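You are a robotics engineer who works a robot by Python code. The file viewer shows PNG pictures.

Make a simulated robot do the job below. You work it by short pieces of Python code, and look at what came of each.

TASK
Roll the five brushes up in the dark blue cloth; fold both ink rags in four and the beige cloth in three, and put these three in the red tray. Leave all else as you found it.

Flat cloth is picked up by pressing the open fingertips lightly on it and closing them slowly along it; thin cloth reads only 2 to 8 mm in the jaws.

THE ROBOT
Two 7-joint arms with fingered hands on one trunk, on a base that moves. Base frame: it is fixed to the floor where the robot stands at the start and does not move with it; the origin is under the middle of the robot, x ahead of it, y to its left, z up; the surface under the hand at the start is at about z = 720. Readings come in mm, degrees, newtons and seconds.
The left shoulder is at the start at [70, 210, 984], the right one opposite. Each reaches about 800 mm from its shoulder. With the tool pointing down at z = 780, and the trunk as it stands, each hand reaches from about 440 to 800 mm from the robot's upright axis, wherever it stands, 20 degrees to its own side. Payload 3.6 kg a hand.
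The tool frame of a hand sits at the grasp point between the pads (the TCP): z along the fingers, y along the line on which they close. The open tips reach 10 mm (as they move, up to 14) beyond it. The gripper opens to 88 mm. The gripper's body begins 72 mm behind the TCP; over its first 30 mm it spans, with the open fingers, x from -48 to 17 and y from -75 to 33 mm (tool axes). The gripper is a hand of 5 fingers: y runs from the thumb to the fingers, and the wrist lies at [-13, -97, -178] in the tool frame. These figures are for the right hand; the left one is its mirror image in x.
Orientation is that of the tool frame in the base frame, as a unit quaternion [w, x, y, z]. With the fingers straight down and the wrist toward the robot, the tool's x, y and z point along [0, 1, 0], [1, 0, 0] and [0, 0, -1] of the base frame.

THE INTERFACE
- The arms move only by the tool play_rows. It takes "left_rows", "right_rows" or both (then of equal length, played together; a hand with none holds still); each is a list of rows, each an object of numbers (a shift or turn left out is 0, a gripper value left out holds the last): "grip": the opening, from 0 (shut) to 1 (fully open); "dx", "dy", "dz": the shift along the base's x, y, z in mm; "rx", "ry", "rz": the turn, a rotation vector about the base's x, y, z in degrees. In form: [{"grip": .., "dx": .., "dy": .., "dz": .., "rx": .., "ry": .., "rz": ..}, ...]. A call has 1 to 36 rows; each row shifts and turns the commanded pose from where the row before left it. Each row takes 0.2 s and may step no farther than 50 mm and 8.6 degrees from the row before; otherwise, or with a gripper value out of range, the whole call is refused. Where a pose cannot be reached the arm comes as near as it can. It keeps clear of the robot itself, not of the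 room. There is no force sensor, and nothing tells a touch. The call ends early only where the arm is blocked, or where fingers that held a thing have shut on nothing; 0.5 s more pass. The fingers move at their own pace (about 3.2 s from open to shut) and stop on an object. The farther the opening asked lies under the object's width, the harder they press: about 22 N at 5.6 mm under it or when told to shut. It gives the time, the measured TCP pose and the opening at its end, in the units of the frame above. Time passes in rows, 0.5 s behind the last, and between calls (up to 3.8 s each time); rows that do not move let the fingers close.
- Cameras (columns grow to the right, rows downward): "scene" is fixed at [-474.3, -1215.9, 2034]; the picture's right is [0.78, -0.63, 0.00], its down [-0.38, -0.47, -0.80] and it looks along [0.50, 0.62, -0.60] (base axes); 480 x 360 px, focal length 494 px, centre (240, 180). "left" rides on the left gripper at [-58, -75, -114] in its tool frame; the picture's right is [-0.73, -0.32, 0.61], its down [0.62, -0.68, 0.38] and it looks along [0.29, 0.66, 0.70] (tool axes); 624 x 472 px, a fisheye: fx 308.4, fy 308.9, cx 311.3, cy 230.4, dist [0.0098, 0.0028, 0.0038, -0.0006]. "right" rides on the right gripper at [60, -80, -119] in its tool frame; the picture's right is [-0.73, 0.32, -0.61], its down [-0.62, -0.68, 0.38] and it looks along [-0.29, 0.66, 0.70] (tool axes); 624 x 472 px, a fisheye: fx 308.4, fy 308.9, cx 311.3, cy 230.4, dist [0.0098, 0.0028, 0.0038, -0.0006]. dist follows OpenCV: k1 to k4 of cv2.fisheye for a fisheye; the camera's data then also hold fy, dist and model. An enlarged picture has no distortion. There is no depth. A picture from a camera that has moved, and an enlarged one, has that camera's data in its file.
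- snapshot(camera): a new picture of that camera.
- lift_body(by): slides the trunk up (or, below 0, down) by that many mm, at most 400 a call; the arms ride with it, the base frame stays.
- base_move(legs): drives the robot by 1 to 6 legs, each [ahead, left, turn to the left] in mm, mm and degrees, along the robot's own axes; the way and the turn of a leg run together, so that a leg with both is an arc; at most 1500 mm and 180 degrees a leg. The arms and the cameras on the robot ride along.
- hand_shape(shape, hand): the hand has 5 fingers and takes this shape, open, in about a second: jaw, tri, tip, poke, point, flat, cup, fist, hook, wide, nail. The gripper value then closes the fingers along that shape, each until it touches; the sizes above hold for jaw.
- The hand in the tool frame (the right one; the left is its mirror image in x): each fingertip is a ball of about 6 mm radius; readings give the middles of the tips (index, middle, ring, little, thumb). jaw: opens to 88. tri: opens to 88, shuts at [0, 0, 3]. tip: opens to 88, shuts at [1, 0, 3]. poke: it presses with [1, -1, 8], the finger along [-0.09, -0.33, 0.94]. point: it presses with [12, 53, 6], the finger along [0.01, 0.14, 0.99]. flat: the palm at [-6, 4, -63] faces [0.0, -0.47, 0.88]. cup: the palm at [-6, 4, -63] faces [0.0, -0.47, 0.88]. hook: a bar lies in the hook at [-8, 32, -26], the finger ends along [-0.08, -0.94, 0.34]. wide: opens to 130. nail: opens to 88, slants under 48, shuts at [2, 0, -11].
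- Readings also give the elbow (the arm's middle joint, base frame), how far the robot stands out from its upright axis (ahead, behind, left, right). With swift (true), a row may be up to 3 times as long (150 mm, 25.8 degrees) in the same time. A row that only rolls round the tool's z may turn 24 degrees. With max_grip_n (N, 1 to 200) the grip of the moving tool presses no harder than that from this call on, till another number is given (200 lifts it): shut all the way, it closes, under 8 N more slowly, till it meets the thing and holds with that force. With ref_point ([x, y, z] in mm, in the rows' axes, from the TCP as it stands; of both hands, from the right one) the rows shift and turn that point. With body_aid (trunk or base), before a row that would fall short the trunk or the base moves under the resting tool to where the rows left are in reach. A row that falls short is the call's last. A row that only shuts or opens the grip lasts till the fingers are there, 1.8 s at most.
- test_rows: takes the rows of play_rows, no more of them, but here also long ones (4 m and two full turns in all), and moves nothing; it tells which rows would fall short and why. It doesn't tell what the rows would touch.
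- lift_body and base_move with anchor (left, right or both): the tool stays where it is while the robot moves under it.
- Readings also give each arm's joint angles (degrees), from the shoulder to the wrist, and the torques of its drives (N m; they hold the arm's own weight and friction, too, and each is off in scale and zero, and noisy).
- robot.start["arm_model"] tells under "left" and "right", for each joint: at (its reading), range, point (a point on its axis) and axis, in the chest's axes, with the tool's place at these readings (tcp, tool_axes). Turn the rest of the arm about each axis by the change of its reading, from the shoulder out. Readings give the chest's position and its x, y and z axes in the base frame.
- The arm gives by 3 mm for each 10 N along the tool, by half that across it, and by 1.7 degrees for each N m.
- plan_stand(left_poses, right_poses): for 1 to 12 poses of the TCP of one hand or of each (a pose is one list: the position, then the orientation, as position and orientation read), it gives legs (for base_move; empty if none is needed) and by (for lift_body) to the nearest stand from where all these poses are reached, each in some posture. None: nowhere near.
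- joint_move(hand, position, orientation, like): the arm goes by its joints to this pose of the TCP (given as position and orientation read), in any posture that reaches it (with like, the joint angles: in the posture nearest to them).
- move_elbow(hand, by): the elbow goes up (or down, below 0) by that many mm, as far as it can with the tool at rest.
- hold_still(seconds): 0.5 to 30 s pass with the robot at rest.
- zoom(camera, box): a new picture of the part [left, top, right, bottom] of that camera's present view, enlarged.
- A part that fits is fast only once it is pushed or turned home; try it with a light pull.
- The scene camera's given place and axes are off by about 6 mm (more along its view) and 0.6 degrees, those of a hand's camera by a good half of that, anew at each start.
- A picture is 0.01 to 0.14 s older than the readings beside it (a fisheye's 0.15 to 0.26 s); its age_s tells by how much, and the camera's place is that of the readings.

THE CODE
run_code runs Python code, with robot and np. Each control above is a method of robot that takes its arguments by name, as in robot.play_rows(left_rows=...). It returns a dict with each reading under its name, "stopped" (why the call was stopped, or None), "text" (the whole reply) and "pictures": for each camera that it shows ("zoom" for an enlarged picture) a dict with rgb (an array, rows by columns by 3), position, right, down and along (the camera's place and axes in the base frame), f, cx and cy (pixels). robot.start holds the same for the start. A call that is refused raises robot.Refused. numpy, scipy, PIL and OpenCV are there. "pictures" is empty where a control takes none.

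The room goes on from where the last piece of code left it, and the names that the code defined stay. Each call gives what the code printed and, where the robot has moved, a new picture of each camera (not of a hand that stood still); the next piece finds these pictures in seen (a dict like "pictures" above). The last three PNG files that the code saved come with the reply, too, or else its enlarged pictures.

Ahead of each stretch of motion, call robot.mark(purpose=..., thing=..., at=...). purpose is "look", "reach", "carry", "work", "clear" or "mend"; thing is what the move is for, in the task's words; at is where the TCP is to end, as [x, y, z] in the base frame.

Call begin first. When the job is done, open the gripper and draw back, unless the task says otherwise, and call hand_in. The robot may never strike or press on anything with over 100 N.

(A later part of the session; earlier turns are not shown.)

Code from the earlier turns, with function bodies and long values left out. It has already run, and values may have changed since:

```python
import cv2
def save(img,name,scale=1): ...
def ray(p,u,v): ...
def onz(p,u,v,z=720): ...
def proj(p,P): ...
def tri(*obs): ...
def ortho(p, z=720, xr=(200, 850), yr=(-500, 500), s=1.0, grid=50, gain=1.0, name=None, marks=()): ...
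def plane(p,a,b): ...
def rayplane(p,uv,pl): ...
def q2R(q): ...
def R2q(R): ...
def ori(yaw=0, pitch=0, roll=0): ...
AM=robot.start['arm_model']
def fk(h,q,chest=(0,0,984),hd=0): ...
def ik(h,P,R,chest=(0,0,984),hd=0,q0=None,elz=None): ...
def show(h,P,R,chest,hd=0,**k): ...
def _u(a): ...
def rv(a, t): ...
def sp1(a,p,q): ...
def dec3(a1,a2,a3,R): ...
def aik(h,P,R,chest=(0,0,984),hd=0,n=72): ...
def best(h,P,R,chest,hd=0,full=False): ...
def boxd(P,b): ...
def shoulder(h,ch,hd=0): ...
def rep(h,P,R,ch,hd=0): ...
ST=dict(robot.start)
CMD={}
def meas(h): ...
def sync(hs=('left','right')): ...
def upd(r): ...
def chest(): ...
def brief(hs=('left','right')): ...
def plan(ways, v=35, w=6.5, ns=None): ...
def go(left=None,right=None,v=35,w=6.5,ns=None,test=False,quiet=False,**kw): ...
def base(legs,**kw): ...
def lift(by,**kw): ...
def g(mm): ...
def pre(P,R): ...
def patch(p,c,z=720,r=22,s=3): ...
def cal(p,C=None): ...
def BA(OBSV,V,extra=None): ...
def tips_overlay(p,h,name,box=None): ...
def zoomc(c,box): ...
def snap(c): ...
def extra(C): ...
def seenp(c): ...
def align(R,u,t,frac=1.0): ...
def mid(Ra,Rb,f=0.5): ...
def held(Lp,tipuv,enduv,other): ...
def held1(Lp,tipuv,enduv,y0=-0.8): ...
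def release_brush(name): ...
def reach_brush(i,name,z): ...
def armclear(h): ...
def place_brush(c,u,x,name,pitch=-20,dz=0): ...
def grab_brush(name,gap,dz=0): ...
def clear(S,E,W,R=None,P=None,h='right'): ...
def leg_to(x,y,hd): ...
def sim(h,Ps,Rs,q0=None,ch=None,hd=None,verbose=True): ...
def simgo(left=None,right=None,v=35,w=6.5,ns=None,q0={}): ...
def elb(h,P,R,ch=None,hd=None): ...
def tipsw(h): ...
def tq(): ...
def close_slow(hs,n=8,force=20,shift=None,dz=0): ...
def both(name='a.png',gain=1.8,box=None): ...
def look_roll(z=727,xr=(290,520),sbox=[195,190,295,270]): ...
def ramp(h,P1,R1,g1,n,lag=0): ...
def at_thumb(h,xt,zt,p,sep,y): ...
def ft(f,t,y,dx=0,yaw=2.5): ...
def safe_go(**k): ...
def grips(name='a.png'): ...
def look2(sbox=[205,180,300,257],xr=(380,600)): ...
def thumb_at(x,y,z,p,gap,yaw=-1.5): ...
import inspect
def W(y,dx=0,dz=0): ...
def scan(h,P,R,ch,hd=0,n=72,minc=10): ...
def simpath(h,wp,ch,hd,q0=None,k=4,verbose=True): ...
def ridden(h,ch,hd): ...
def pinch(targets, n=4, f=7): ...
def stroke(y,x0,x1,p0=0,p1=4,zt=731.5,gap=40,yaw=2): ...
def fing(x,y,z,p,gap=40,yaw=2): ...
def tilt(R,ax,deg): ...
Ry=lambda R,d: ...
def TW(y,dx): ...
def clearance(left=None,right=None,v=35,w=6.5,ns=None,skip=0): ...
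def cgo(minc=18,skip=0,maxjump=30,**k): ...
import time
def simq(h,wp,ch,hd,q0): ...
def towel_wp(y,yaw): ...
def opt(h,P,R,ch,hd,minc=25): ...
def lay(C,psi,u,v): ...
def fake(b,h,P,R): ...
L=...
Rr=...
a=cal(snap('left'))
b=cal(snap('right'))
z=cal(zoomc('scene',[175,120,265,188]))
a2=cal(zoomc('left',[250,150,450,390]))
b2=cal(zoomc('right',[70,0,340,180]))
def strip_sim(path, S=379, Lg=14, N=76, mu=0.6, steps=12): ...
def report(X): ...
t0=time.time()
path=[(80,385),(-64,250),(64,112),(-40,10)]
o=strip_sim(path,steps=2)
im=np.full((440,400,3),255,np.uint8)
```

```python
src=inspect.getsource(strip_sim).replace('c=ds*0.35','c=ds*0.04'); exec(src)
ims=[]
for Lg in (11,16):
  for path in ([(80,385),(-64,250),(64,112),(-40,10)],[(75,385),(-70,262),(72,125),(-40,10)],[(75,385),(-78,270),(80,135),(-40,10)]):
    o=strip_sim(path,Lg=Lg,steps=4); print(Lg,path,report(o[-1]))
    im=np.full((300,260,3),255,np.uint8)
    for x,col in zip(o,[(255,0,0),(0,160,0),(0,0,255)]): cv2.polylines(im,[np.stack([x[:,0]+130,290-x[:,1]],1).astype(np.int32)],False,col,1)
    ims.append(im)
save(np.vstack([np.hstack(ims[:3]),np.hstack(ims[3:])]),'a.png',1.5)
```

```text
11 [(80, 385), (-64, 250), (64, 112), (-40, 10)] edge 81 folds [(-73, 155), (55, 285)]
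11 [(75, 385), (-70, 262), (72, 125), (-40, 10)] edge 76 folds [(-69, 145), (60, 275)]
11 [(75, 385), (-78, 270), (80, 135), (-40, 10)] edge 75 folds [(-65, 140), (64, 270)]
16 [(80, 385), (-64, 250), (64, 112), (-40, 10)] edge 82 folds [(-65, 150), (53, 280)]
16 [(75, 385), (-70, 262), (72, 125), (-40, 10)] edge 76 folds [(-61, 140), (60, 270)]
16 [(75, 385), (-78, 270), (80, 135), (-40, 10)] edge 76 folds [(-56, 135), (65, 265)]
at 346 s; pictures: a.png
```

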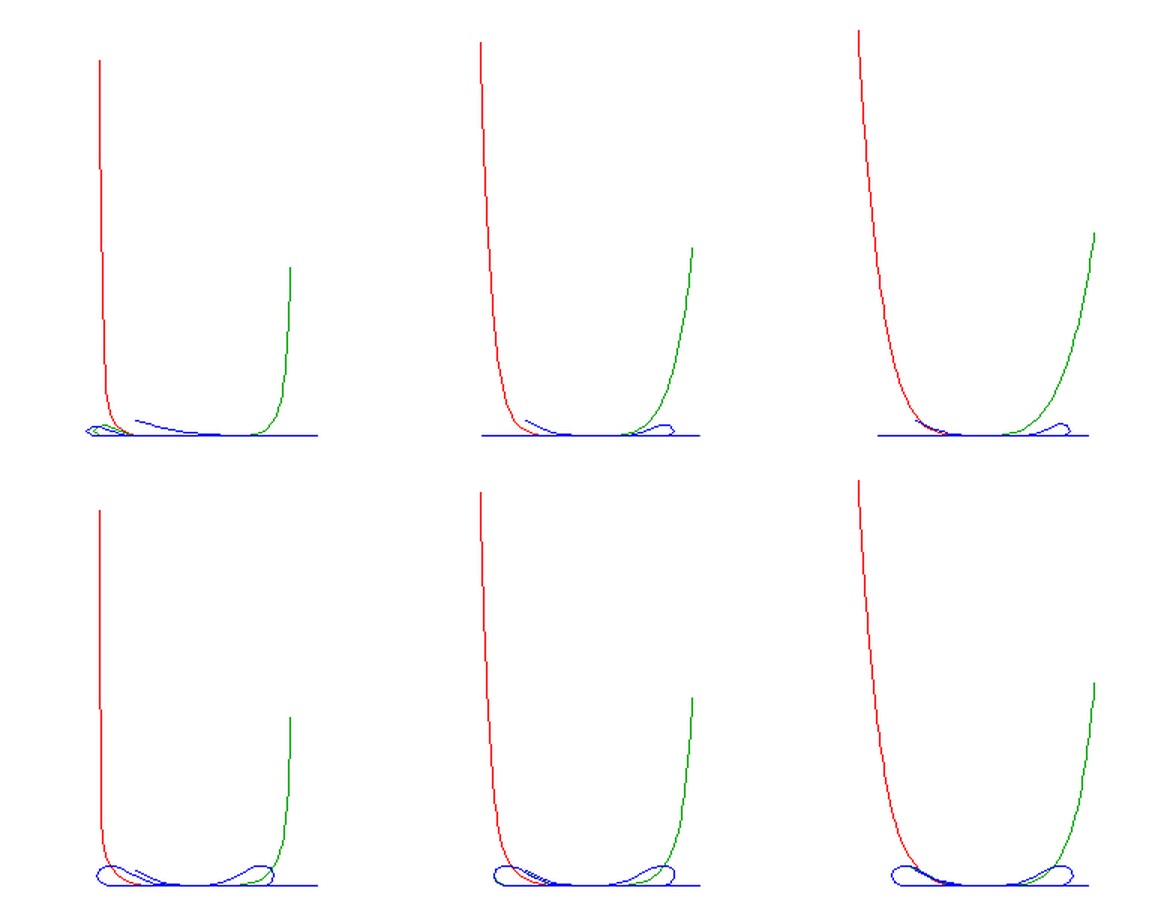

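```python
C=(412,335); psi=20
def LP(u,v,zz): return list(lay(C,psi,u,v))+[zz]
L=[([522,345,775],ori(13,0.5),g(44)),([512,438,758],ori(12,0.5),g(44))]; Rr=[([497,168,795],ori(20,2),g(44)),([512,265,758],ori(14,0.5),g(44))]
L2=[([512,438,724],None,None),([495,436,790],ori(15,14),None),(LP(55,88,880),ori(psi,35),None)]
R2=[([512,265,724],None,None),([505,262,790],ori(16,14),None),(LP(55,-88,880),ori(psi,35),None)]
print(LP(55,88,880),LP(55,-88,880))
clearance(left=L+L2,right=Rr+R2,ns=[4,4,3,4,5]); go(left=L+L2,right=Rr+R2,ns=[4,4,3,4,5],test=True)
```

```text
[np.float64(433.5853215305661), np.float64(436.5040585120717), 880] [np.float64(493.7808667558838), np.float64(271.1181572537518), 880]
left worst (-9, 'lwall', 8, (138, 449, 1032)) margin 16 jump 6 end (67, 'lwall') (-8, 301, 1053) [-50.   7.  20. 125. -11.  -8.  32.]
right worst (104, 'table', 11, (300, -19, 1001)) margin 2 jump 10 end (186, 'table') (269, -90, 971) [  6.  -6. -75.  88. -62. -63.  74.]
n 20 max step 34 ["right hand would fall short: row 9, 10, 11 (row 9: the arm would meet the robot's body; short by 7.0 mm and 0.0 degrees; the last pose is in reach with the trunk moved by -400.0 mm; with body_aid the robot looks for a place from which the rows are in reach)"]
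at 346 s; pictures: scene
```

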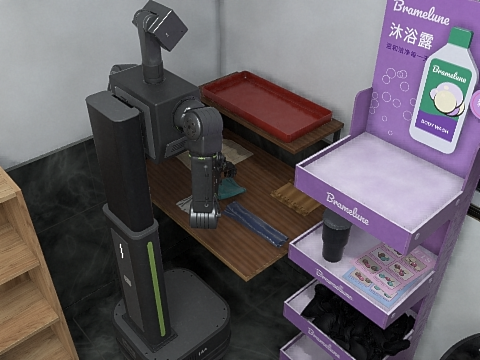

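```python
ch=(75,90,1270); hd=18
for h,ws in (('left',L[1:]+L2),('right',Rr[1:]+R2)):
    wp=[ridden(h,ch,hd)]; 
    for P,R,_ in ws: wp.append((P,R if R is not None else wp[-1][1]))
    print(h,wp[0][0].round(0),simq(h,wp,ch,hd,ST[h+'_joint angles']))
```

```text
left [394. 378. 762.] c(5, 'lwall', (512, 438, 758), (126, 435, 992)) m22@(394, 378, 762) j12
right [387. 194. 813.] c(104, 'table', (512, 265, 724), (256, -1, 978)) m13@(512, 265, 758) j10
at 346 s; pictures: none, as the robot has not moved
```

```python
robot.mark(purpose='reach',thing='beige cloth',at=[512,434,724])
base([leg_to(75,78,18)])
a=cal(snap('left')); b=cal(snap('right')); save(np.clip(np.hstack([a['rgb'],b['rgb']])*1.6,0,255),'b.png',1.3)
save(np.hstack([ortho(p,z=722,xr=(440,820),yr=(170,540),s=2,gain=1.6,grid=50) for p in (a,b)]),'a.png')
elb('left',*CMD['left']); elb('left',[512,434,758],ori(12,0.5))
L=[([512,434,758],ori(14,0.5),g(44))]; Rr=[([512,265,758],ori(14,0.5),g(44))]
L2=[([512,434,724],None,None),([495,432,790],ori(16,14),None),(LP(55,84,880),ori(psi,35),None)]
R2=[([512,265,724],None,None),([505,262,790],ori(16,14),None),(LP(55,-85,880),ori(psi,35),None)]
clearance(left=L+L2,right=Rr+R2,ns=[5,3,4,5]); go(left=L+L2,right=Rr+R2,ns=[5,3,4,5],test=True)
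```

```text
t 347.5 stopped None base [77.8, 74.7, 18.5] chest z 1270.3
left [394.2 365.9 762.3] off [0. 0. 0.] ang 0.0 gap 40.0 elb [11.0, 339.0, 973.0] q [-15.  13. -18. 108. -14. -59.  37.]
right [387.6 182.1 812.4] off [0. 0. 0.] ang 0.0 gap 37.7 elb [178.0, -158.0, 969.0] q [-13.  12. -44. 116. -17. -61.  26.]
left [394.2 365.9 762.3] 969:m23/c122 969:m24/c122 972:m23/c108 976:m21/c79 982:m20/c51 991:m19/c25 1001:m18/c0 1013:m17/c-23 1026:m16/c-43 1041:m15/c-61 1056:m14/c-65 1072:m14/c-65 1089:m14/c-65 1105:m14/c-65 1122:m14/c-65 1138:m14/c-65 1153:m13/c-65 1168:m6/c-65
left [512, 434, 758] 971:m24/c40 972:m29/c40 975:m31/c40 981:m32/c40 988:m33/c31 997:m34/c11 1008:m35/c-9 1021:m37/c-27 1035:m38/c-43 1049:m40/c-57 1065:m41/c-65 1081:m42/c-65 1098:m44/c-65 1114:m45/c-65 1130:m39/c-65 1146:m29/c-65 1160:m21/c-65 1174:m12/c-65 1186:m5/c-65
left worst (32, 'lwall', 5, (126, 408, 988)) margin 24 jump 8 end (70, 'lwall') (-27, 330, 983) [-23.  13.  -4. 117. -16. -24.  27.]
right worst (104, 'table', 8, (260, -2, 983)) margin 11 jump 10 end (187, 'table') (211, -69, 964) [ -2.  -2. -48.  96. -63. -52.  66.]
n 17 max step 48 ['every row is in reach']
at 347 s; pictures: scene, right, left, b.png, a.png
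```

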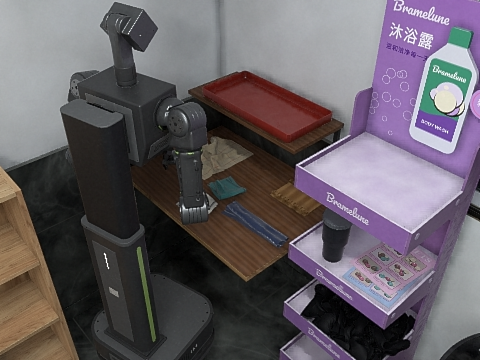

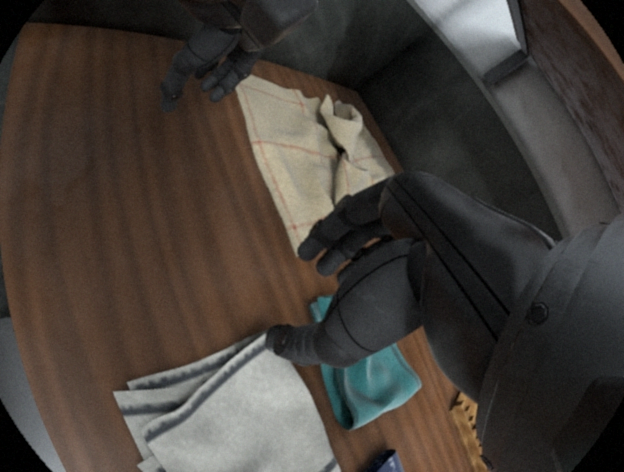

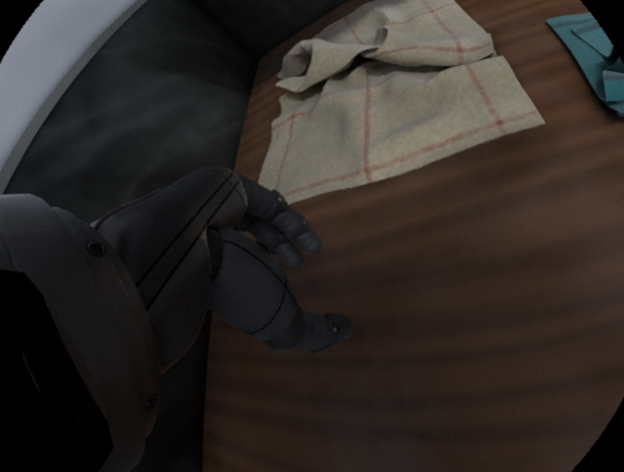

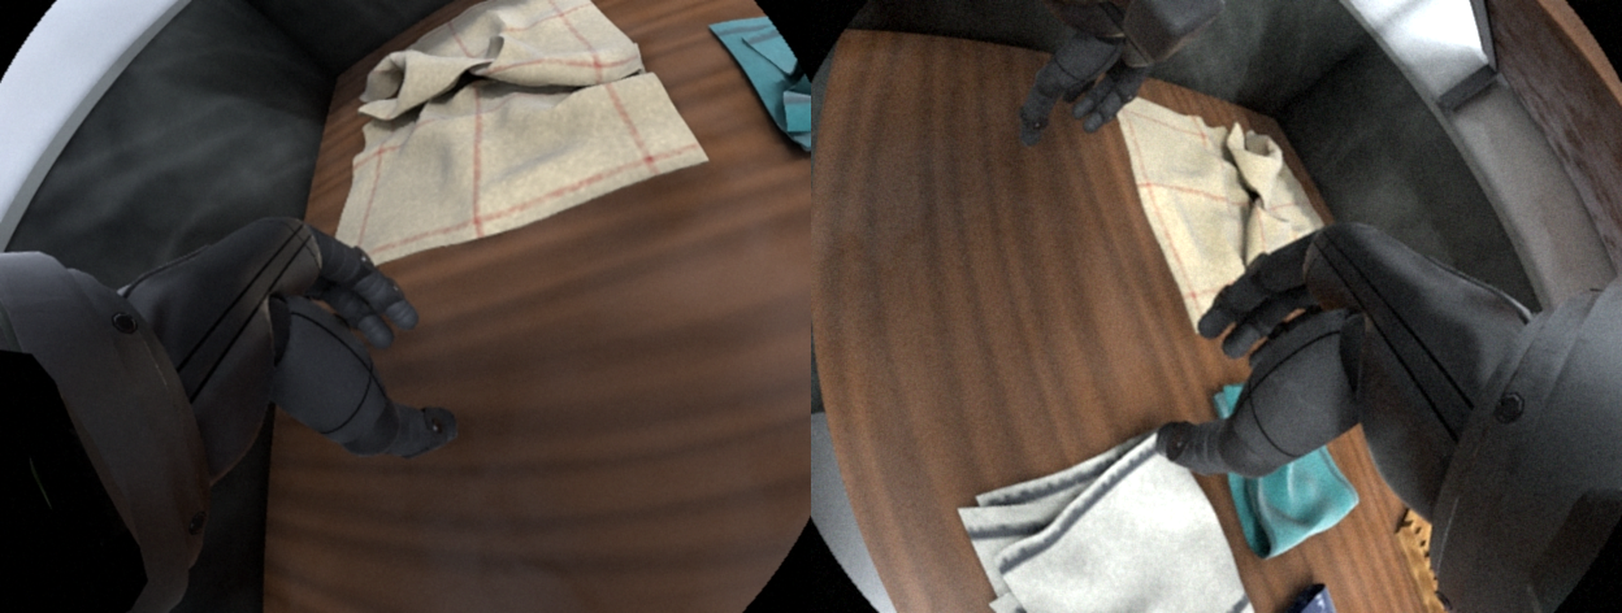

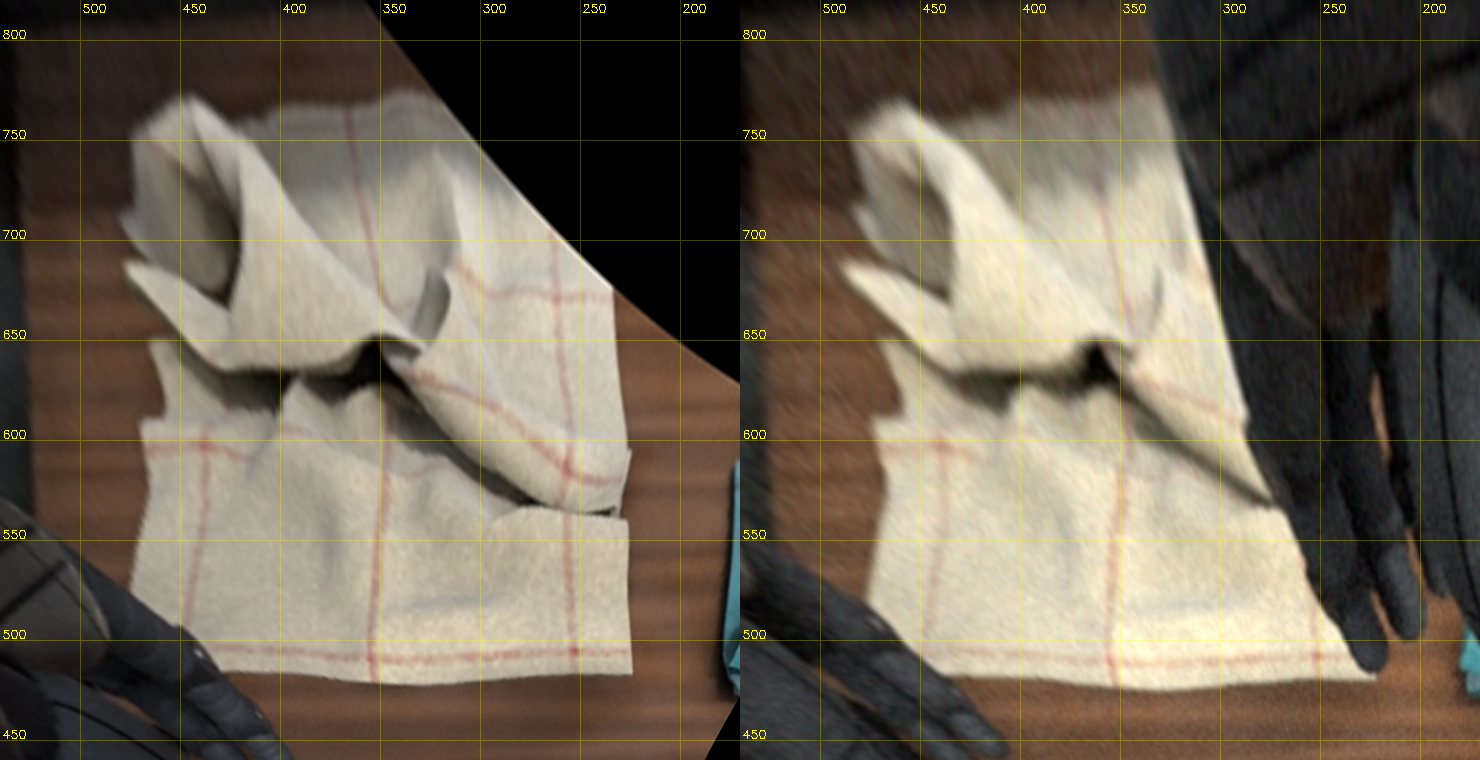

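```python
cgo(left=[([514,434,758],ori(12,0.5),g(44))],right=[([514,267,758],ori(12,0.5),g(44))],ns=[6],quiet=True)
print(ST['left_elbow'],ST['stands out'],armclear('left')[0])
pinch({'left':([514,434,724],ori(12,0.5)),'right':([514,267,724],ori(12,0.5))},n=3,f=7)
a=cal(snap('left')); b=cal(snap('right')); save(np.clip(np.hstack([a['rgb'],b['rgb']])*1.7,0,255),'b.png',1.3)
a2=zoomc('left',[260,220,380,340]); b2=zoomc('right',[240,230,360,350]); c=zoomc('left',[520,30,624,134]); d=zoomc('right',[0,20,110,130])
save(np.clip(np.vstack([np.hstack([a2['rgb'],b2['rgb']]),np.hstack([d['rgb'],c['rgb']])])*2.0,0,255),'a.png',0.8)
```

```text
left worst (31, 'lwall', 6, (128, 409, 988)) margin 23 jump 6 end (31, 'lwall') (128, 409, 988) [ 11.  19. -22.  81.  13. -48.  14.]
right worst (130, 'shelf', 6, (250, 1, 983)) margin 10 jump 10 end (130, 'shelf') (250, 1, 983) [  9. -13. -32.  71. -34. -59.  50.]
[125.0, 414.0, 990.0] [580.0, 270.0, 380.0, 270.0] (26, 'lwall')
t 354.4 stopped None base [77.5, 74.8, 18.5] chest z 1269.9
left [514.1 433.5 730. ] off [ 0.1 -0.5  6. ] ang 0.3 gap 4.6 elb [134.0, 408.0, 988.0] q [ 12.  19. -24.  74.  13. -42.  15.]
right [515.  268.7 729.2] off [1.  1.7 5.2] ang 0.4 gap 9.2 elb [311.0, -23.0, 991.0] q [ 20.  -4. -54.  63. -21. -61.  69.]
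left [[518.5, 430.3, 727.3], [509.2, 443.2, 728.1], [506.8, 455.0, 729.4], [507.0, 468.7, 740.7], [500.7, 430.6, 729.5]]
right [[520.0, 274.3, 727.0], [519.7, 260.6, 727.5], [523.1, 247.4, 729.1], [525.9, 233.8, 738.7], [504.7, 267.6, 728.0]]
at 355 s; pictures: scene, right, left, b.png, a.png
```

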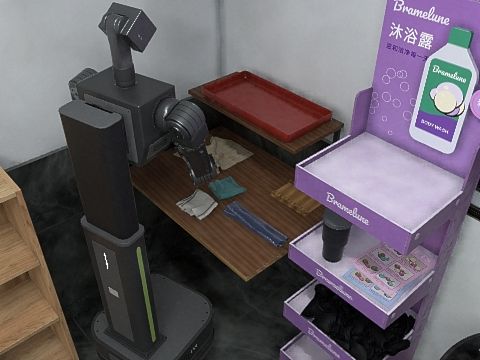

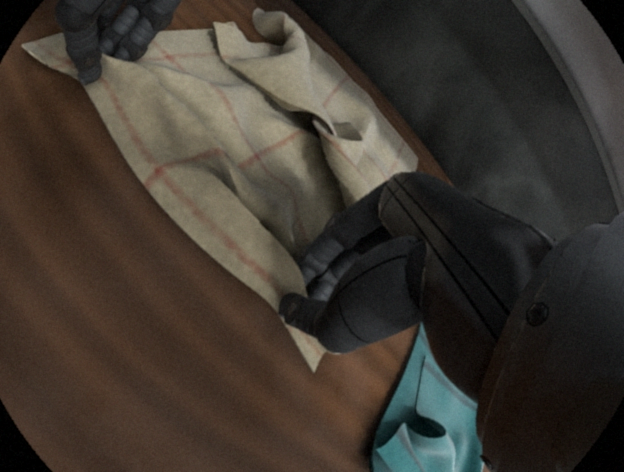

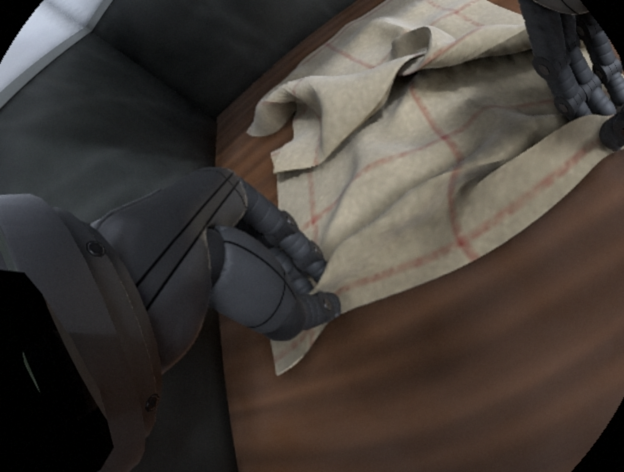

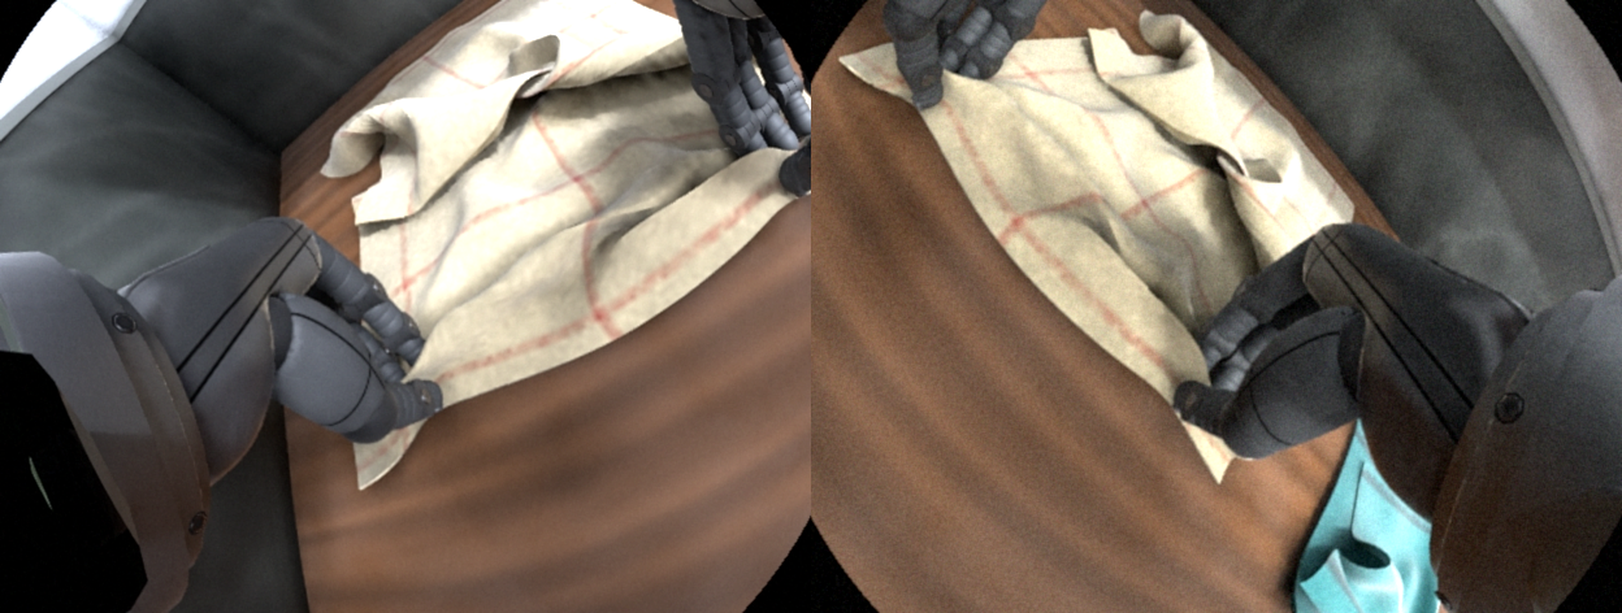

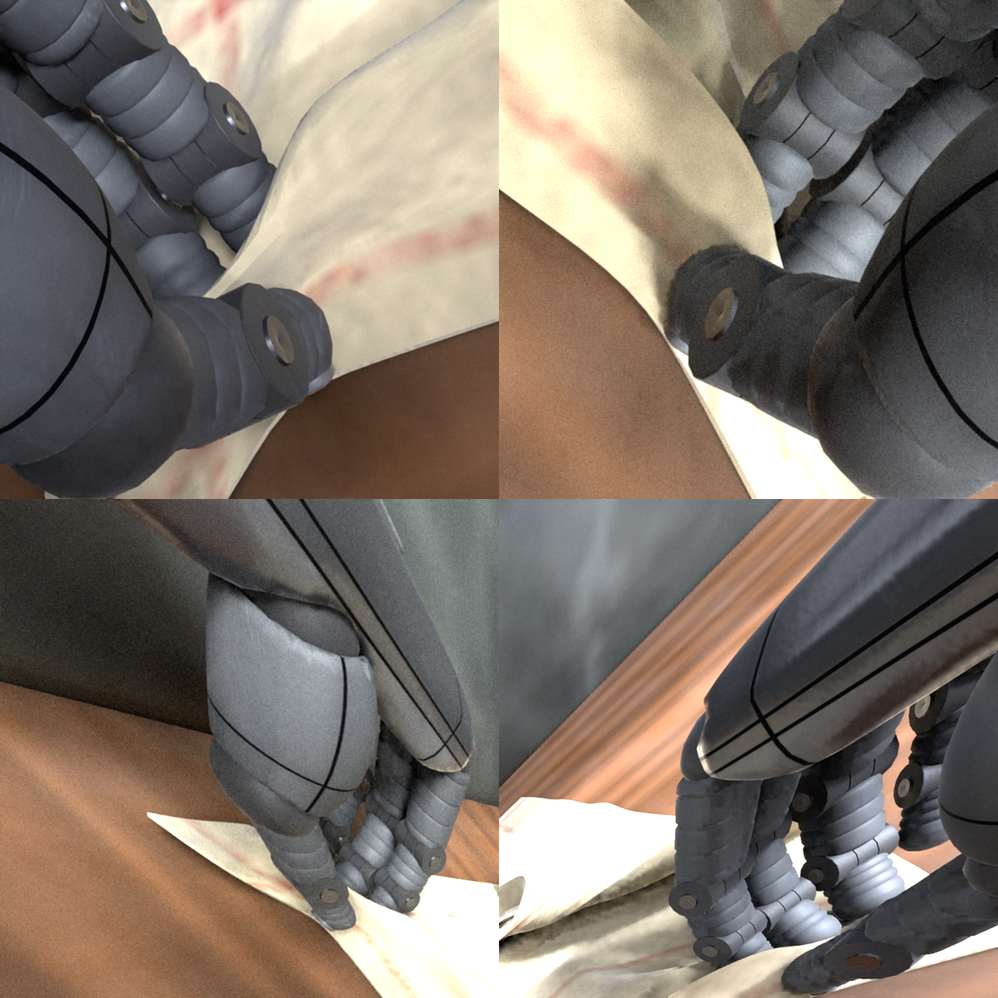

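```python
robot.mark(purpose='work',thing='beige cloth',at=LP(55,84,880))
cgo(left=[([514,434,729],None,None),([498,433,790],ori(14,14),None)],right=[([514,267,729],None,None),([507,265,790],ori(14,14),None)],ns=[2,4],max_grip_n=10)
a=cal(snap('left')); b=cal(snap('right')); save(np.clip(np.hstack([a['rgb'],b['rgb']])*1.7,0,255),'b.png',1.3)
ch,hd=chest()
def drape(v,p):
    return [(LP(55,v,p[0][0]),ori(psi+3,p[0][1]))]+[(LP(u,v,zz),ori(psi+3,pp)) for u,zz,pp in p[1:]]
for cz in (1330,1370):
  for h,v in (('left',84),('right',-84)):
    P0,R0_=meas(h)
    wp=[(P0+[0,0,cz-1270],R0_)]+drape(v,[(960,45),(60,1125,70),(67,1105,70),(-78,990,60),(82,853,32),(-38,735,5)])
    print(cz,h,simq(h,wp,(ch[0],ch[1],cz),hd,ST[h+'_joint angles']))
```

```text
left worst (32, 'lwall', 2, (135, 408, 989)) margin 39 jump 6 end (44, 'lwall') (73, 396, 979) [ -0.  20. -17.  94.   3. -38.  21.]
right worst (104, 'table', 0, (313, -23, 991)) margin 14 jump 6 end (148, 'table') (300, -60, 978) [ 16.   2. -59.  82. -33. -67.  73.]
t 356.8 stopped None base [77.5, 74.8, 18.5] chest z 1270.4
left [497.9 433.5 791.2] off [-0.1  0.5  1.2] ang 0.2 gap 0.0 elb [71.0, 399.0, 980.0] q [ -0.  20. -17.  94.   2. -39.  22.]
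right [507.5 265.6 790.2] off [0.5 0.6 0.2] ang 0.2 gap 0.0 elb [306.0, -62.0, 981.0] q [ 17.   3. -61.  82. -32. -68.  75.]
1330 left c(39, 'lwall', (497, 433, 851), (72, 401, 1040)) m1@(378, 412, 1047) j59
1330 right c(109, 'table', (405, 243, 735), (242, -70, 1025)) m6@(367, 229, 990) j8
1370 left c(39, 'lwall', (497, 433, 891), (72, 401, 1080)) m3@(332, 395, 1009) j36
1370 right c(109, 'table', (405, 243, 735), (246, -45, 1069)) m5@(367, 229, 990) j9
at 357 s; pictures: scene, right, left, b.png
```

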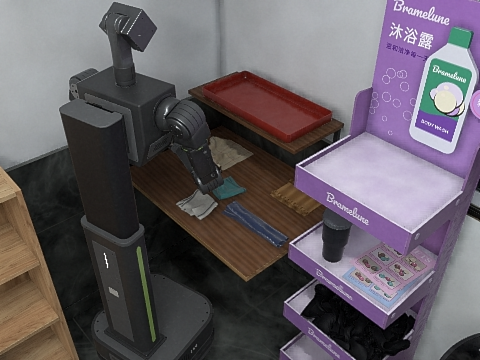

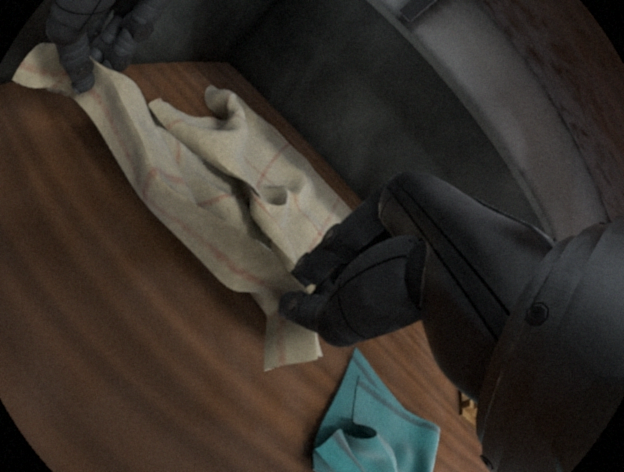

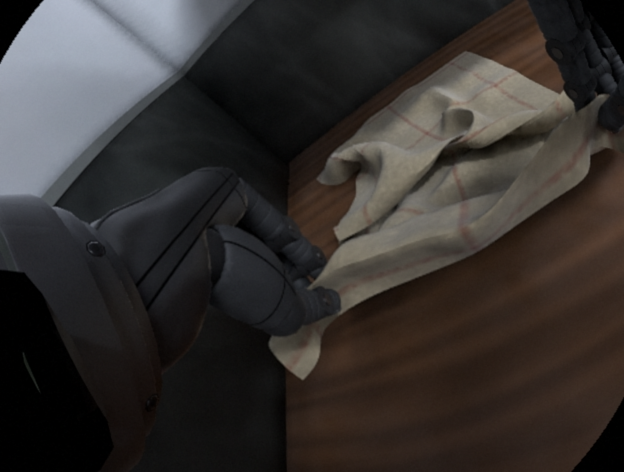

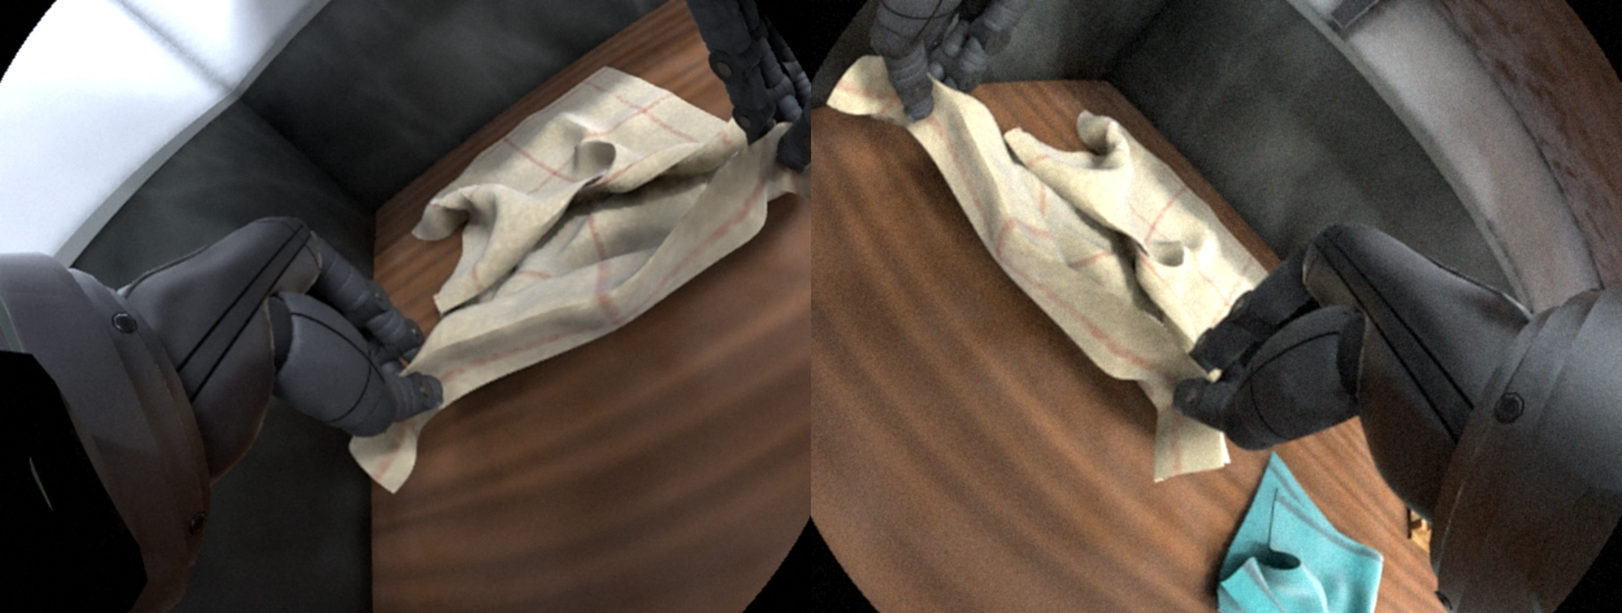

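```python
import inspect
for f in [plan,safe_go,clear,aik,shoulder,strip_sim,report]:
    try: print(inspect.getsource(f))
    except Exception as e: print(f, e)
p=zoomc('scene',[130,90,330,240]); save(p['rgb'],'a.png')
pl=snap('left'); pr=snap('right')
save(np.hstack([pl['rgb'],pr['rgb']]),'b.png')
ps=snap('scene'); save(ps['rgb'],'c.png',2)
```

```text
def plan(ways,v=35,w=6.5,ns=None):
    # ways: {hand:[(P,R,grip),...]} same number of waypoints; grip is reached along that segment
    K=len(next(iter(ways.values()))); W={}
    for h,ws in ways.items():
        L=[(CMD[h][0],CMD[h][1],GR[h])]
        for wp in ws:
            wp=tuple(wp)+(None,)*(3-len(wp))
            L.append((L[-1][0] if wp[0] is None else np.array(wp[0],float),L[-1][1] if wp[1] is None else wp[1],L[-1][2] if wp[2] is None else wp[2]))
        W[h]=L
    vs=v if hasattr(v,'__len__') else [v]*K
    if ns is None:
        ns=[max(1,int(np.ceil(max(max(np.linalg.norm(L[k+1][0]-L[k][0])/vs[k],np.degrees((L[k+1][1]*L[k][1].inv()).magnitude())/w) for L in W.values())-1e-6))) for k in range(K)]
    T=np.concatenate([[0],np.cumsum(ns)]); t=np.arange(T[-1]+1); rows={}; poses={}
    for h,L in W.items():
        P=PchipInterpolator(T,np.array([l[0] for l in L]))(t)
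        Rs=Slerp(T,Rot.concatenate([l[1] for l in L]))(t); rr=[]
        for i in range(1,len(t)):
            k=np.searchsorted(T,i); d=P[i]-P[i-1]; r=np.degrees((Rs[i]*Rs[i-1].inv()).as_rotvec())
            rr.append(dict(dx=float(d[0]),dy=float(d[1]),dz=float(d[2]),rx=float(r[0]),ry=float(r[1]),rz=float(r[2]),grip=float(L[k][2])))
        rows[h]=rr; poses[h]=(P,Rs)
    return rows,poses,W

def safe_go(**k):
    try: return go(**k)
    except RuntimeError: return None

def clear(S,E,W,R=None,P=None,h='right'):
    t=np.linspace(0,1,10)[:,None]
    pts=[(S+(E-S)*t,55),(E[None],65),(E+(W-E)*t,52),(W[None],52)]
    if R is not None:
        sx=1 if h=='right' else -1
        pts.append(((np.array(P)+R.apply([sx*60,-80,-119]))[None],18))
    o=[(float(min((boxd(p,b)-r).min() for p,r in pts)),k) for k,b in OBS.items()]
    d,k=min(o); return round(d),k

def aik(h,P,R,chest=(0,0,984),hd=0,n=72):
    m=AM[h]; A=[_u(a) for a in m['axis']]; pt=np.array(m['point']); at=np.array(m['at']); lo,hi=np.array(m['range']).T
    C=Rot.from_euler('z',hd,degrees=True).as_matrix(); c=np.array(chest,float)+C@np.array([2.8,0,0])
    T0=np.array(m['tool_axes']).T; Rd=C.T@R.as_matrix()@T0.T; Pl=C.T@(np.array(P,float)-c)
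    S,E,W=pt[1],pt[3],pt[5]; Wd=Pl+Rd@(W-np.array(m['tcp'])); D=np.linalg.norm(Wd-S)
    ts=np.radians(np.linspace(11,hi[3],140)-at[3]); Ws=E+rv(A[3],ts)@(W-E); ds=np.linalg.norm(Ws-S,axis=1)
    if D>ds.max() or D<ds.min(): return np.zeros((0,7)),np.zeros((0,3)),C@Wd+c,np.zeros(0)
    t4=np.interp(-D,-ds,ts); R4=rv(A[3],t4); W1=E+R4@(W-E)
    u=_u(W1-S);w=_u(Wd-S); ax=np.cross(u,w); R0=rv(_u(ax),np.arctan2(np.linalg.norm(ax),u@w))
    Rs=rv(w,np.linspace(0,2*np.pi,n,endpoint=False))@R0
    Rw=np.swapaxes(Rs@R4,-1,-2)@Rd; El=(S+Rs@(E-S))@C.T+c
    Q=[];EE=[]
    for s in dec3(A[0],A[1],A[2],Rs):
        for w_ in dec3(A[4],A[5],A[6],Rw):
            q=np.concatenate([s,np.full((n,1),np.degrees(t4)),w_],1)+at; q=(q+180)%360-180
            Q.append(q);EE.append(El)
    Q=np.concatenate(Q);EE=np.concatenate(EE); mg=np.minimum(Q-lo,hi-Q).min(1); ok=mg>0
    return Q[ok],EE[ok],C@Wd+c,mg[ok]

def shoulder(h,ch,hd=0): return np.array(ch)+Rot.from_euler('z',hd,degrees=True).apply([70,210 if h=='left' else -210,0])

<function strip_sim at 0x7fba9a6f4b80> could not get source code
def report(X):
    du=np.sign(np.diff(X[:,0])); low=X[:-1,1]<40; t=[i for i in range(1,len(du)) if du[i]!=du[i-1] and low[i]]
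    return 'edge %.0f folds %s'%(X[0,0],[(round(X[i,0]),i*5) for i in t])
at 357 s; pictures: a.png, b.png, c.png
```

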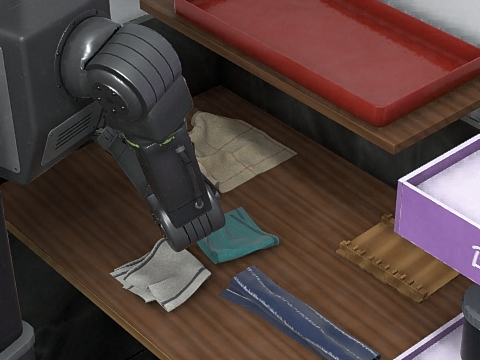

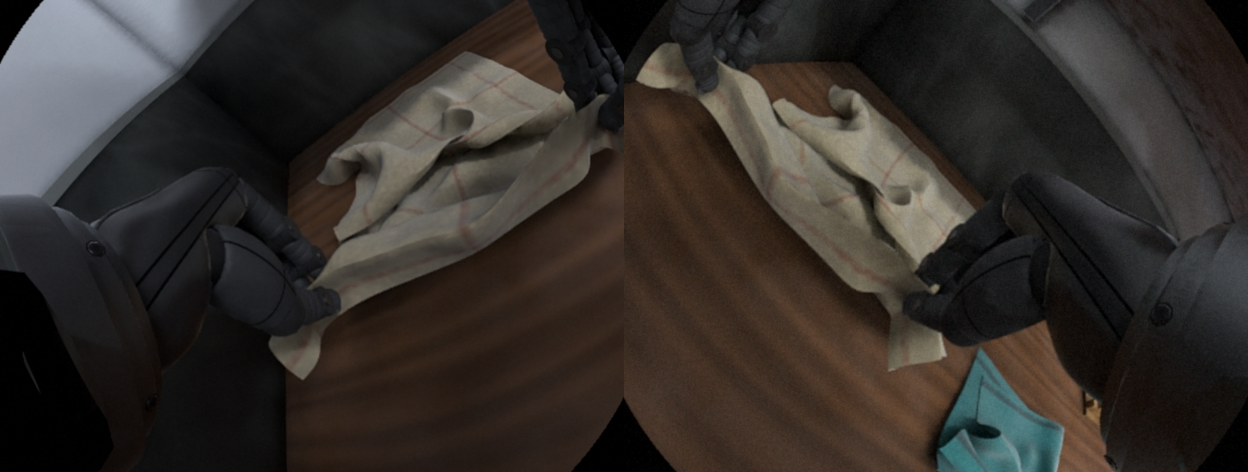

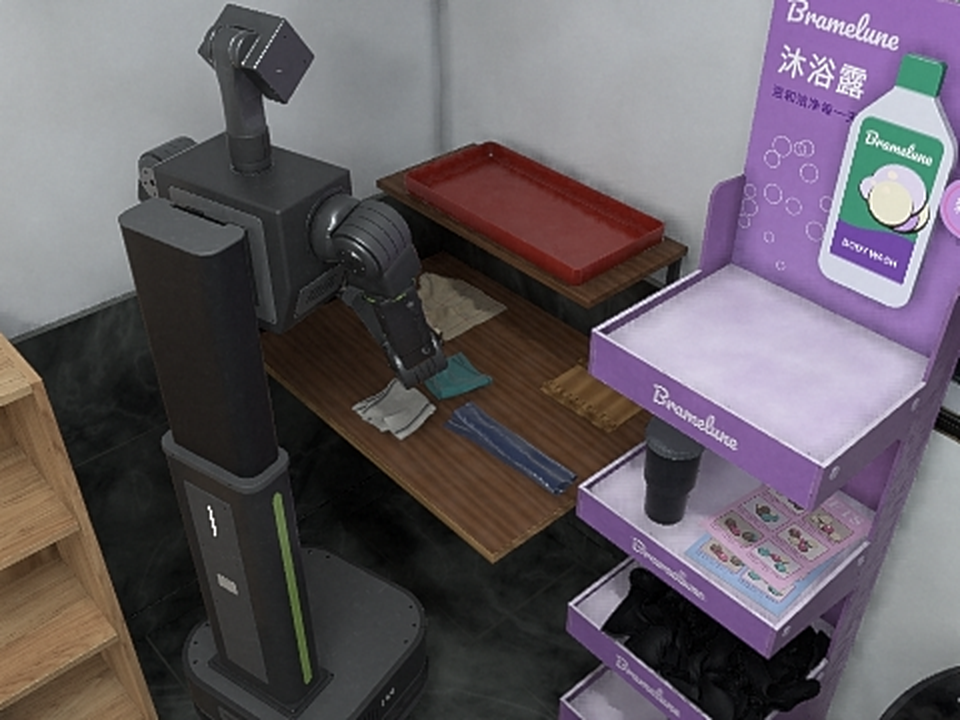

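```python
def simn(h,wp,ch,hd,q0,n_=96,full=False):
    Ps=[];Rs=[]
    for (a_,ra),(b_,rb) in zip(wp[:-1],wp[1:]):
        n=max(2,int(np.linalg.norm(np.array(a_,float)-np.array(b_,float))/35),int(np.degrees((ra*rb.inv()).magnitude())/9))
        for f in np.linspace(0,1,n+1)[:-1]: Ps.append(np.array(a_)*(1-f)+np.array(b_)*f); Rs.append(mid(ra,rb,f))
    Ps.append(np.array(wp[-1][0],float)); Rs.append(wp[-1][1])
    q=np.array(q0,float); S=shoulder(h,ch,hd); out=[]
    for i in range(len(Ps)):
        Q,E,Wr,mg=aik(h,Ps[i],Rs[i],ch,hd,n=n_)
        if len(Q)==0: return (-999,-99,999) if not full else out
        cost=((Q-q)**2).sum(1)+2*np.maximum(0,10-mg)**2; j=np.argmin(cost); jump=np.abs(Q[j]-q).max(); q=Q[j]
        c=clear(S,E[j],Wr,Rs[i],Ps[i],h); out.append((c[0],c[1],tuple(int(t) for t in Ps[i]),tuple(int(t) for t in E[j]),round(mg[j]),round(jump),q.round(0)))
    if full: return out
    return min(o[0] for o in out),min(o[4] for o in out),max(o[5] for o in out[1:])
print(AM['left']['range'], ST['left_joint angles'], ST['right_joint angles'])
C=(412,335); psi=20
ch0,hd=chest()
def path(h,ch,pp,C_=C,psi_=psi,yawoff=3):
    v=84 if h=='left' else -84
    P0,R0=ridden(h,ch,hd)
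    pts=[(67,1105),(-78,990),(82,853),(-38,735)]
    return [(P0,R0)]+[(list(lay(C_,psi_,u,v))+[z_],ori(psi_+yawoff,p_)) for (u,z_),p_ in zip(pts,pp)]
for o in simn('left',path('left',(ch0[0],ch0[1],1370),(70,60,30,5)),(ch0[0],ch0[1],1370),hd,ST['left_joint angles'],full=True): print(o)
```

```text
[[-66.0, 170.0], [-23.0, 147.0], [-147.0, 147.0], [2.0, 144.0], [-164.0, 164.0], [-81.0, 81.0], [-172.0, 172.0]] [-0.3, 20.4, -17.3, 94.3, 2.5, -38.7, 21.6] [17.3, 3.3, -61.2, 81.7, -31.8, -67.8, 74.7]
(36, 'lwall', (497, 433, 890), (72, 403, 1081), 43, 2, array([  0.,  21., -19.,  94.,   2., -38.,  23.]))
(53, 'lwall', (489, 434, 926), (41, 382, 1076), 42, 8, array([ -7.,  19., -13., 102.,  -5., -33.,  25.]))
(60, 'lwall', (480, 434, 962), (17, 356, 1074), 36, 7, array([-13.,  15.,  -9., 108., -13., -26.,  26.]))
(68, 'lwall', (472, 435, 997), (0, 328, 1073), 32, 9, array([-18.,  11.,  -4., 112., -20., -17.,  28.]))
(74, 'lwall', (463, 435, 1033), (-9, 297, 1074), 28, 11, array([-21.,   5.,  -1., 116., -31.,  -8.,  35.]))
(79, 'lwall', (454, 436, 1069), (-4, 253, 1076), 20, 16, array([-23.,  -3.,   5., 118., -47.,   4.,  45.]))
(83, 'lwall', (446, 436, 1105), (11, 211, 1081), 11, 12, array([-23., -12.,  11., 119., -46.,  16.,  41.]))
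(93, 'lwall', (418, 426, 1082), (-6, 189, 1093), 8, 5, array([-28., -15.,  12., 119., -46.,  21.,  41.]))
(103, 'lwall', (391, 417, 1059), (-20, 169, 1107), 5, 5, array([-32., -18.,  15., 119., -47.,  26.,  41.]))
(113, 'lwall', (364, 407, 1036), (-40, 162, 1119), 5, 5, array([-37., -18.,  15., 118., -42.,  29.,  36.]))
(123, 'lwall', (337, 397, 1013), (-55, 154, 1131), 4, 4, array([-41., -19.,  15., 116., -39.,  33.,  33.]))
(119, 'rack', (309, 387, 990), (-66, 147, 1142), 3, 4, array([-44., -20.,  17., 113., -37.,  37.,  31.]))
(124, 'lwall', (335, 396, 967), (-54, 163, 1125), 6, 8, array([-40., -17.,  15., 111., -41.,  29.,  34.]))
(113, 'lwall', (360, 405, 944), (-47, 191, 1108), 11, 9, array([-36., -12.,  12., 108., -39.,  20.,  33.]))
(103, 'lwall', (385, 414, 921), (-34, 220, 1093), 15, 9, array([-31.,  -8.,   8., 104., -35.,  11.,  31.]))
(91, 'lwall', (410, 423, 898), (-16, 250, 1080), 20, 13, array([-25.,  -3.,   5.,  99., -22.,   3.,  21.]))
(79, 'lwall', (435, 432, 875), (11, 267, 1070), 21, 19, array([-19.,  -2.,   4.,  94.,  -3.,  -3.,   3.]))
(67, 'lwall', (460, 441, 853), (43, 284, 1064), 23, 7, array([-12.,  -0.,   3.,  87.,  -8.,  -8.,   8.]))
(72, 'lwall', (432, 431, 823), (32, 278, 1066), 22, 6, array([-15.,  -1.,   4.,  86.,  -2., -11.,   3.]))
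(77, 'lwall', (403, 421, 794), (25, 272, 1067), 21, 4, array([-16.,  -2.,   5.,  85.,   1., -14.,  -2.]))
(81, 'lwall', (375, 411, 764), (22, 266, 1068), 20, 4, array([-17.,  -3.,   6.,  82.,   4., -17.,  -6.]))
(84, 'lwall', (347, 400, 735), (19, 270, 1068), 21, 4, array([-17.,  -2.,   5.,  79.,   2., -19.,  -3.]))
at 357 s; pictures: none, as the robot has not moved
```

```python
pts=[(67,1105),(-78,990),(82,853),(-38,735)]
for cz in (1340,1370):
    ch=(ch0[0],ch0[1],cz); print('chest',cz)
    for (u,z_) in pts:
        s=''
        for p_ in ((50,60,70,80) if z_>950 else ((10,20,30,40) if z_>800 else (0,5,10,20))):
            s+=f'  p{p_}: L{opt("left",LP(u,84,z_),ori(23,p_),ch,hd,minc=40)} R{opt("right",LP(u,-84,z_),ori(23,p_),ch,hd,minc=30)}'
        print((u,z_),s)
for o in simn('right',path('right',(ch0[0],ch0[1],1360),(70,55,30,5)),(ch0[0],ch0[1],1360),hd,ST['right_joint angles'],full=True): print(o)
```

```text
chest 1340
(67, 1105)   p50: L(8, 82, 1050) R(21, 194, 1037)  p60: L(13, 84, 1053) R(26, 194, 1034)  p70: L(19, 83, 1059) R(28, 192, 1035)  p80: L(27, 80, 1053) R(27, 184, 1034)
(-78, 990)   p50: L(16, 42, 1143) R(27, 258, 1053)  p60: L(20, 51, 1131) R(28, 236, 1049)  p70: L(23, 60, 1115) R(25, 202, 1052)  p80: L(24, 85, 1092) R(15, 167, 1045)
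(82, 853)   p10: L(36, 53, 1041) R(22, 112, 1053)  p20: L(43, 59, 1048) R(25, 141, 1052)  p30: L(46, 47, 1053) R(26, 168, 1045)  p40: L(48, 40, 1055) R(26, 155, 1045)
(-38, 735)   p0: L(45, 49, 1057) R(25, 116, 1040)  p5: L(46, 55, 1057) R(26, 109, 1042)  p10: L(50, 40, 1063) R(26, 100, 1039)  p20: L(47, 60, 1059) R(25, 81, 1038)
chest 1370
(67, 1105)   p50: L(12, 82, 1082) R(25, 194, 1065)  p60: L(18, 84, 1090) R(26, 194, 1066)  p70: L(25, 83, 1087) R(28, 192, 1064)  p80: L(33, 80, 1080) R(25, 184, 1063)
(-78, 990)   p50: L(21, 52, 1161) R(29, 258, 1078)  p60: L(24, 52, 1151) R(26, 236, 1082)  p70: L(25, 70, 1132) R(21, 202, 1077)  p80: L(20, 105, 1111) R(7, 167, 1067)
(82, 853)   p10: L(41, 52, 1074) R(24, 112, 1093)  p20: L(45, 48, 1080) R(26, 141, 1085)  p30: L(47, 40, 1083) R(26, 168, 1083)  p40: L(43, 59, 1077) R(17, 155, 1094)
(-38, 735)   p0: L(47, 47, 1084) R(21, 116, 1115)  p5: L(46, 53, 1083) R(19, 109, 1116)  p10: L(49, 42, 1087) R(17, 100, 1116)  p20: L(48, 45, 1085) RNone
(138, 'shelf', (507, 265, 879), (310, -61, 1071), 13, 1, array([ 18.,   4., -62.,  81., -31., -68.,  76.]))
(159, 'shelf', (506, 267, 917), (310, -75, 1069), 11, 9, array([ 17.,   6., -65.,  88., -40., -70.,  79.]))
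(175, 'shelf', (506, 270, 954), (309, -86, 1068), 10, 9, array([ 17.,   8., -68.,  93., -49., -71.,  81.]))
(187, 'shelf', (505, 272, 992), (309, -93, 1068), 11, 9, array([ 16.,   9., -69.,  97., -58., -70.,  83.]))
(193, 'shelf', (504, 274, 1029), (310, -98, 1068), 11, 9, array([ 16.,  10., -70.,  99., -67., -70.,  85.]))
(178, 'shelf', (504, 276, 1067), (325, -102, 1074), 10, 7, array([ 19.,  12., -74., 101., -75., -71.,  89.]))
(162, 'shelf', (503, 278, 1105), (341, -102, 1081), 9, 7, array([ 22.,  13., -76., 101., -82., -72.,  91.]))
(189, 'shelf', (476, 269, 1082), (313, -113, 1070), 9, 6, array([ 17.,  13., -76., 103., -84., -72.,  90.]))
(202, 'stand_top', (449, 259, 1059), (285, -123, 1062), 9, 6, array([ 11.,  13., -76., 104., -87., -72.,  90.]))
(206, 'stand_top', (421, 249, 1036), (269, -131, 1059), 7, 3, array([  8.,  14., -78., 103., -87., -74.,  91.]))
(222, 'stand_top', (394, 239, 1013), (239, -141, 1055), 8, 6, array([  1.,  14., -77., 103., -91., -73.,  92.]))
(231, 'stand_top', (367, 229, 990), (223, -148, 1055), 7, 3, array([ -2.,  14., -78., 101., -92., -74.,  93.]))
(233, 'stand_top', (392, 238, 967), (227, -138, 1054), 11, 5, array([ -1.,  13., -74.,  98., -86., -70.,  94.]))
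(225, 'table', (417, 247, 944), (233, -127, 1053), 16, 5, array([  1.,  11., -70.,  94., -81., -65.,  93.]))
(215, 'table', (442, 256, 921), (239, -112, 1053), 21, 5, array([  2.,   9., -66.,  89., -77., -60.,  93.]))
(204, 'table', (467, 265, 898), (258, -97, 1055), 23, 7, array([  6.,   7., -65.,  84., -70., -58.,  92.]))
(191, 'table', (492, 274, 875), (276, -79, 1060), 26, 7, array([ 11.,   5., -64.,  77., -64., -55.,  92.]))
(168, 'shelf', (517, 284, 853), (292, -57, 1066), 25, 9, array([ 15.,   2., -63.,  68., -59., -51.,  92.]))
(162, 'table', (489, 273, 823), (281, -60, 1063), 25, 5, array([ 13.,   2., -63.,  68., -54., -51.,  90.]))
(145, 'table', (461, 263, 794), (269, -61, 1060), 24, 4, array([ 10.,   1., -63.,  66., -49., -50.,  87.]))
(128, 'table', (433, 253, 764), (258, -59, 1058), 23, 4, array([  8.,  -0., -62.,  63., -45., -49.,  85.]))
(109, 'table', (405, 243, 735), (253, -54, 1058), 22, 5, array([  8.,  -1., -64.,  59., -40., -48.,  84.]))
at 357 s; pictures: none, as the robot has not moved
```

```python
robot.mark(purpose='work',thing='beige cloth',at=[446,436,1125])
lift(90)
print(ST['left_elbow'] if 'left_elbow' in ST else [k for k in ST])
wl=[(LP(67,84,1125),ori(23,76),None)]; wr=[(LP(67,-84,1125),ori(23,76),None)]
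print(np.linalg.norm(meas('left')[0]-meas('right')[0]))
clearance(left=wl,right=wr,ns=[10]); go(left=wl,right=wr,ns=[10],test=True)
```

```text
t 358.4 stopped None base [77.5, 74.8, 18.5] chest z 1360.6
left [497.3 433.8 880.3] off [0. 0. 0.] ang 0.0 gap 0.0 elb [70.0, 400.0, 1070.0] q [ -0.  21. -18.  94.   2. -38.  22.]
right [506.9 266.2 879.4] off [0. 0. 0.] ang 0.0 gap 0.0 elb [309.0, -63.0, 1072.0] q [ 18.   4. -62.  82. -31. -68.  76.]
[70.0, 400.0, 1070.0]
167.8771276856976
left worst (39, 'lwall', 0, (72, 401, 1071)) margin 15 jump 7 end (81, 'lwall') (4, 233, 1069) [-23.  -8.   7. 120. -23.  17.  20.]
right worst (139, 'shelf', 0, (312, -62, 1073)) margin 8 jump 6 end (159, 'shelf') (344, -101, 1083) [ 23.  13. -76. 101. -87. -73.  94.]
n 10 max step 25 ['every row is in reach']
at 359 s; pictures: scene, right, left
```

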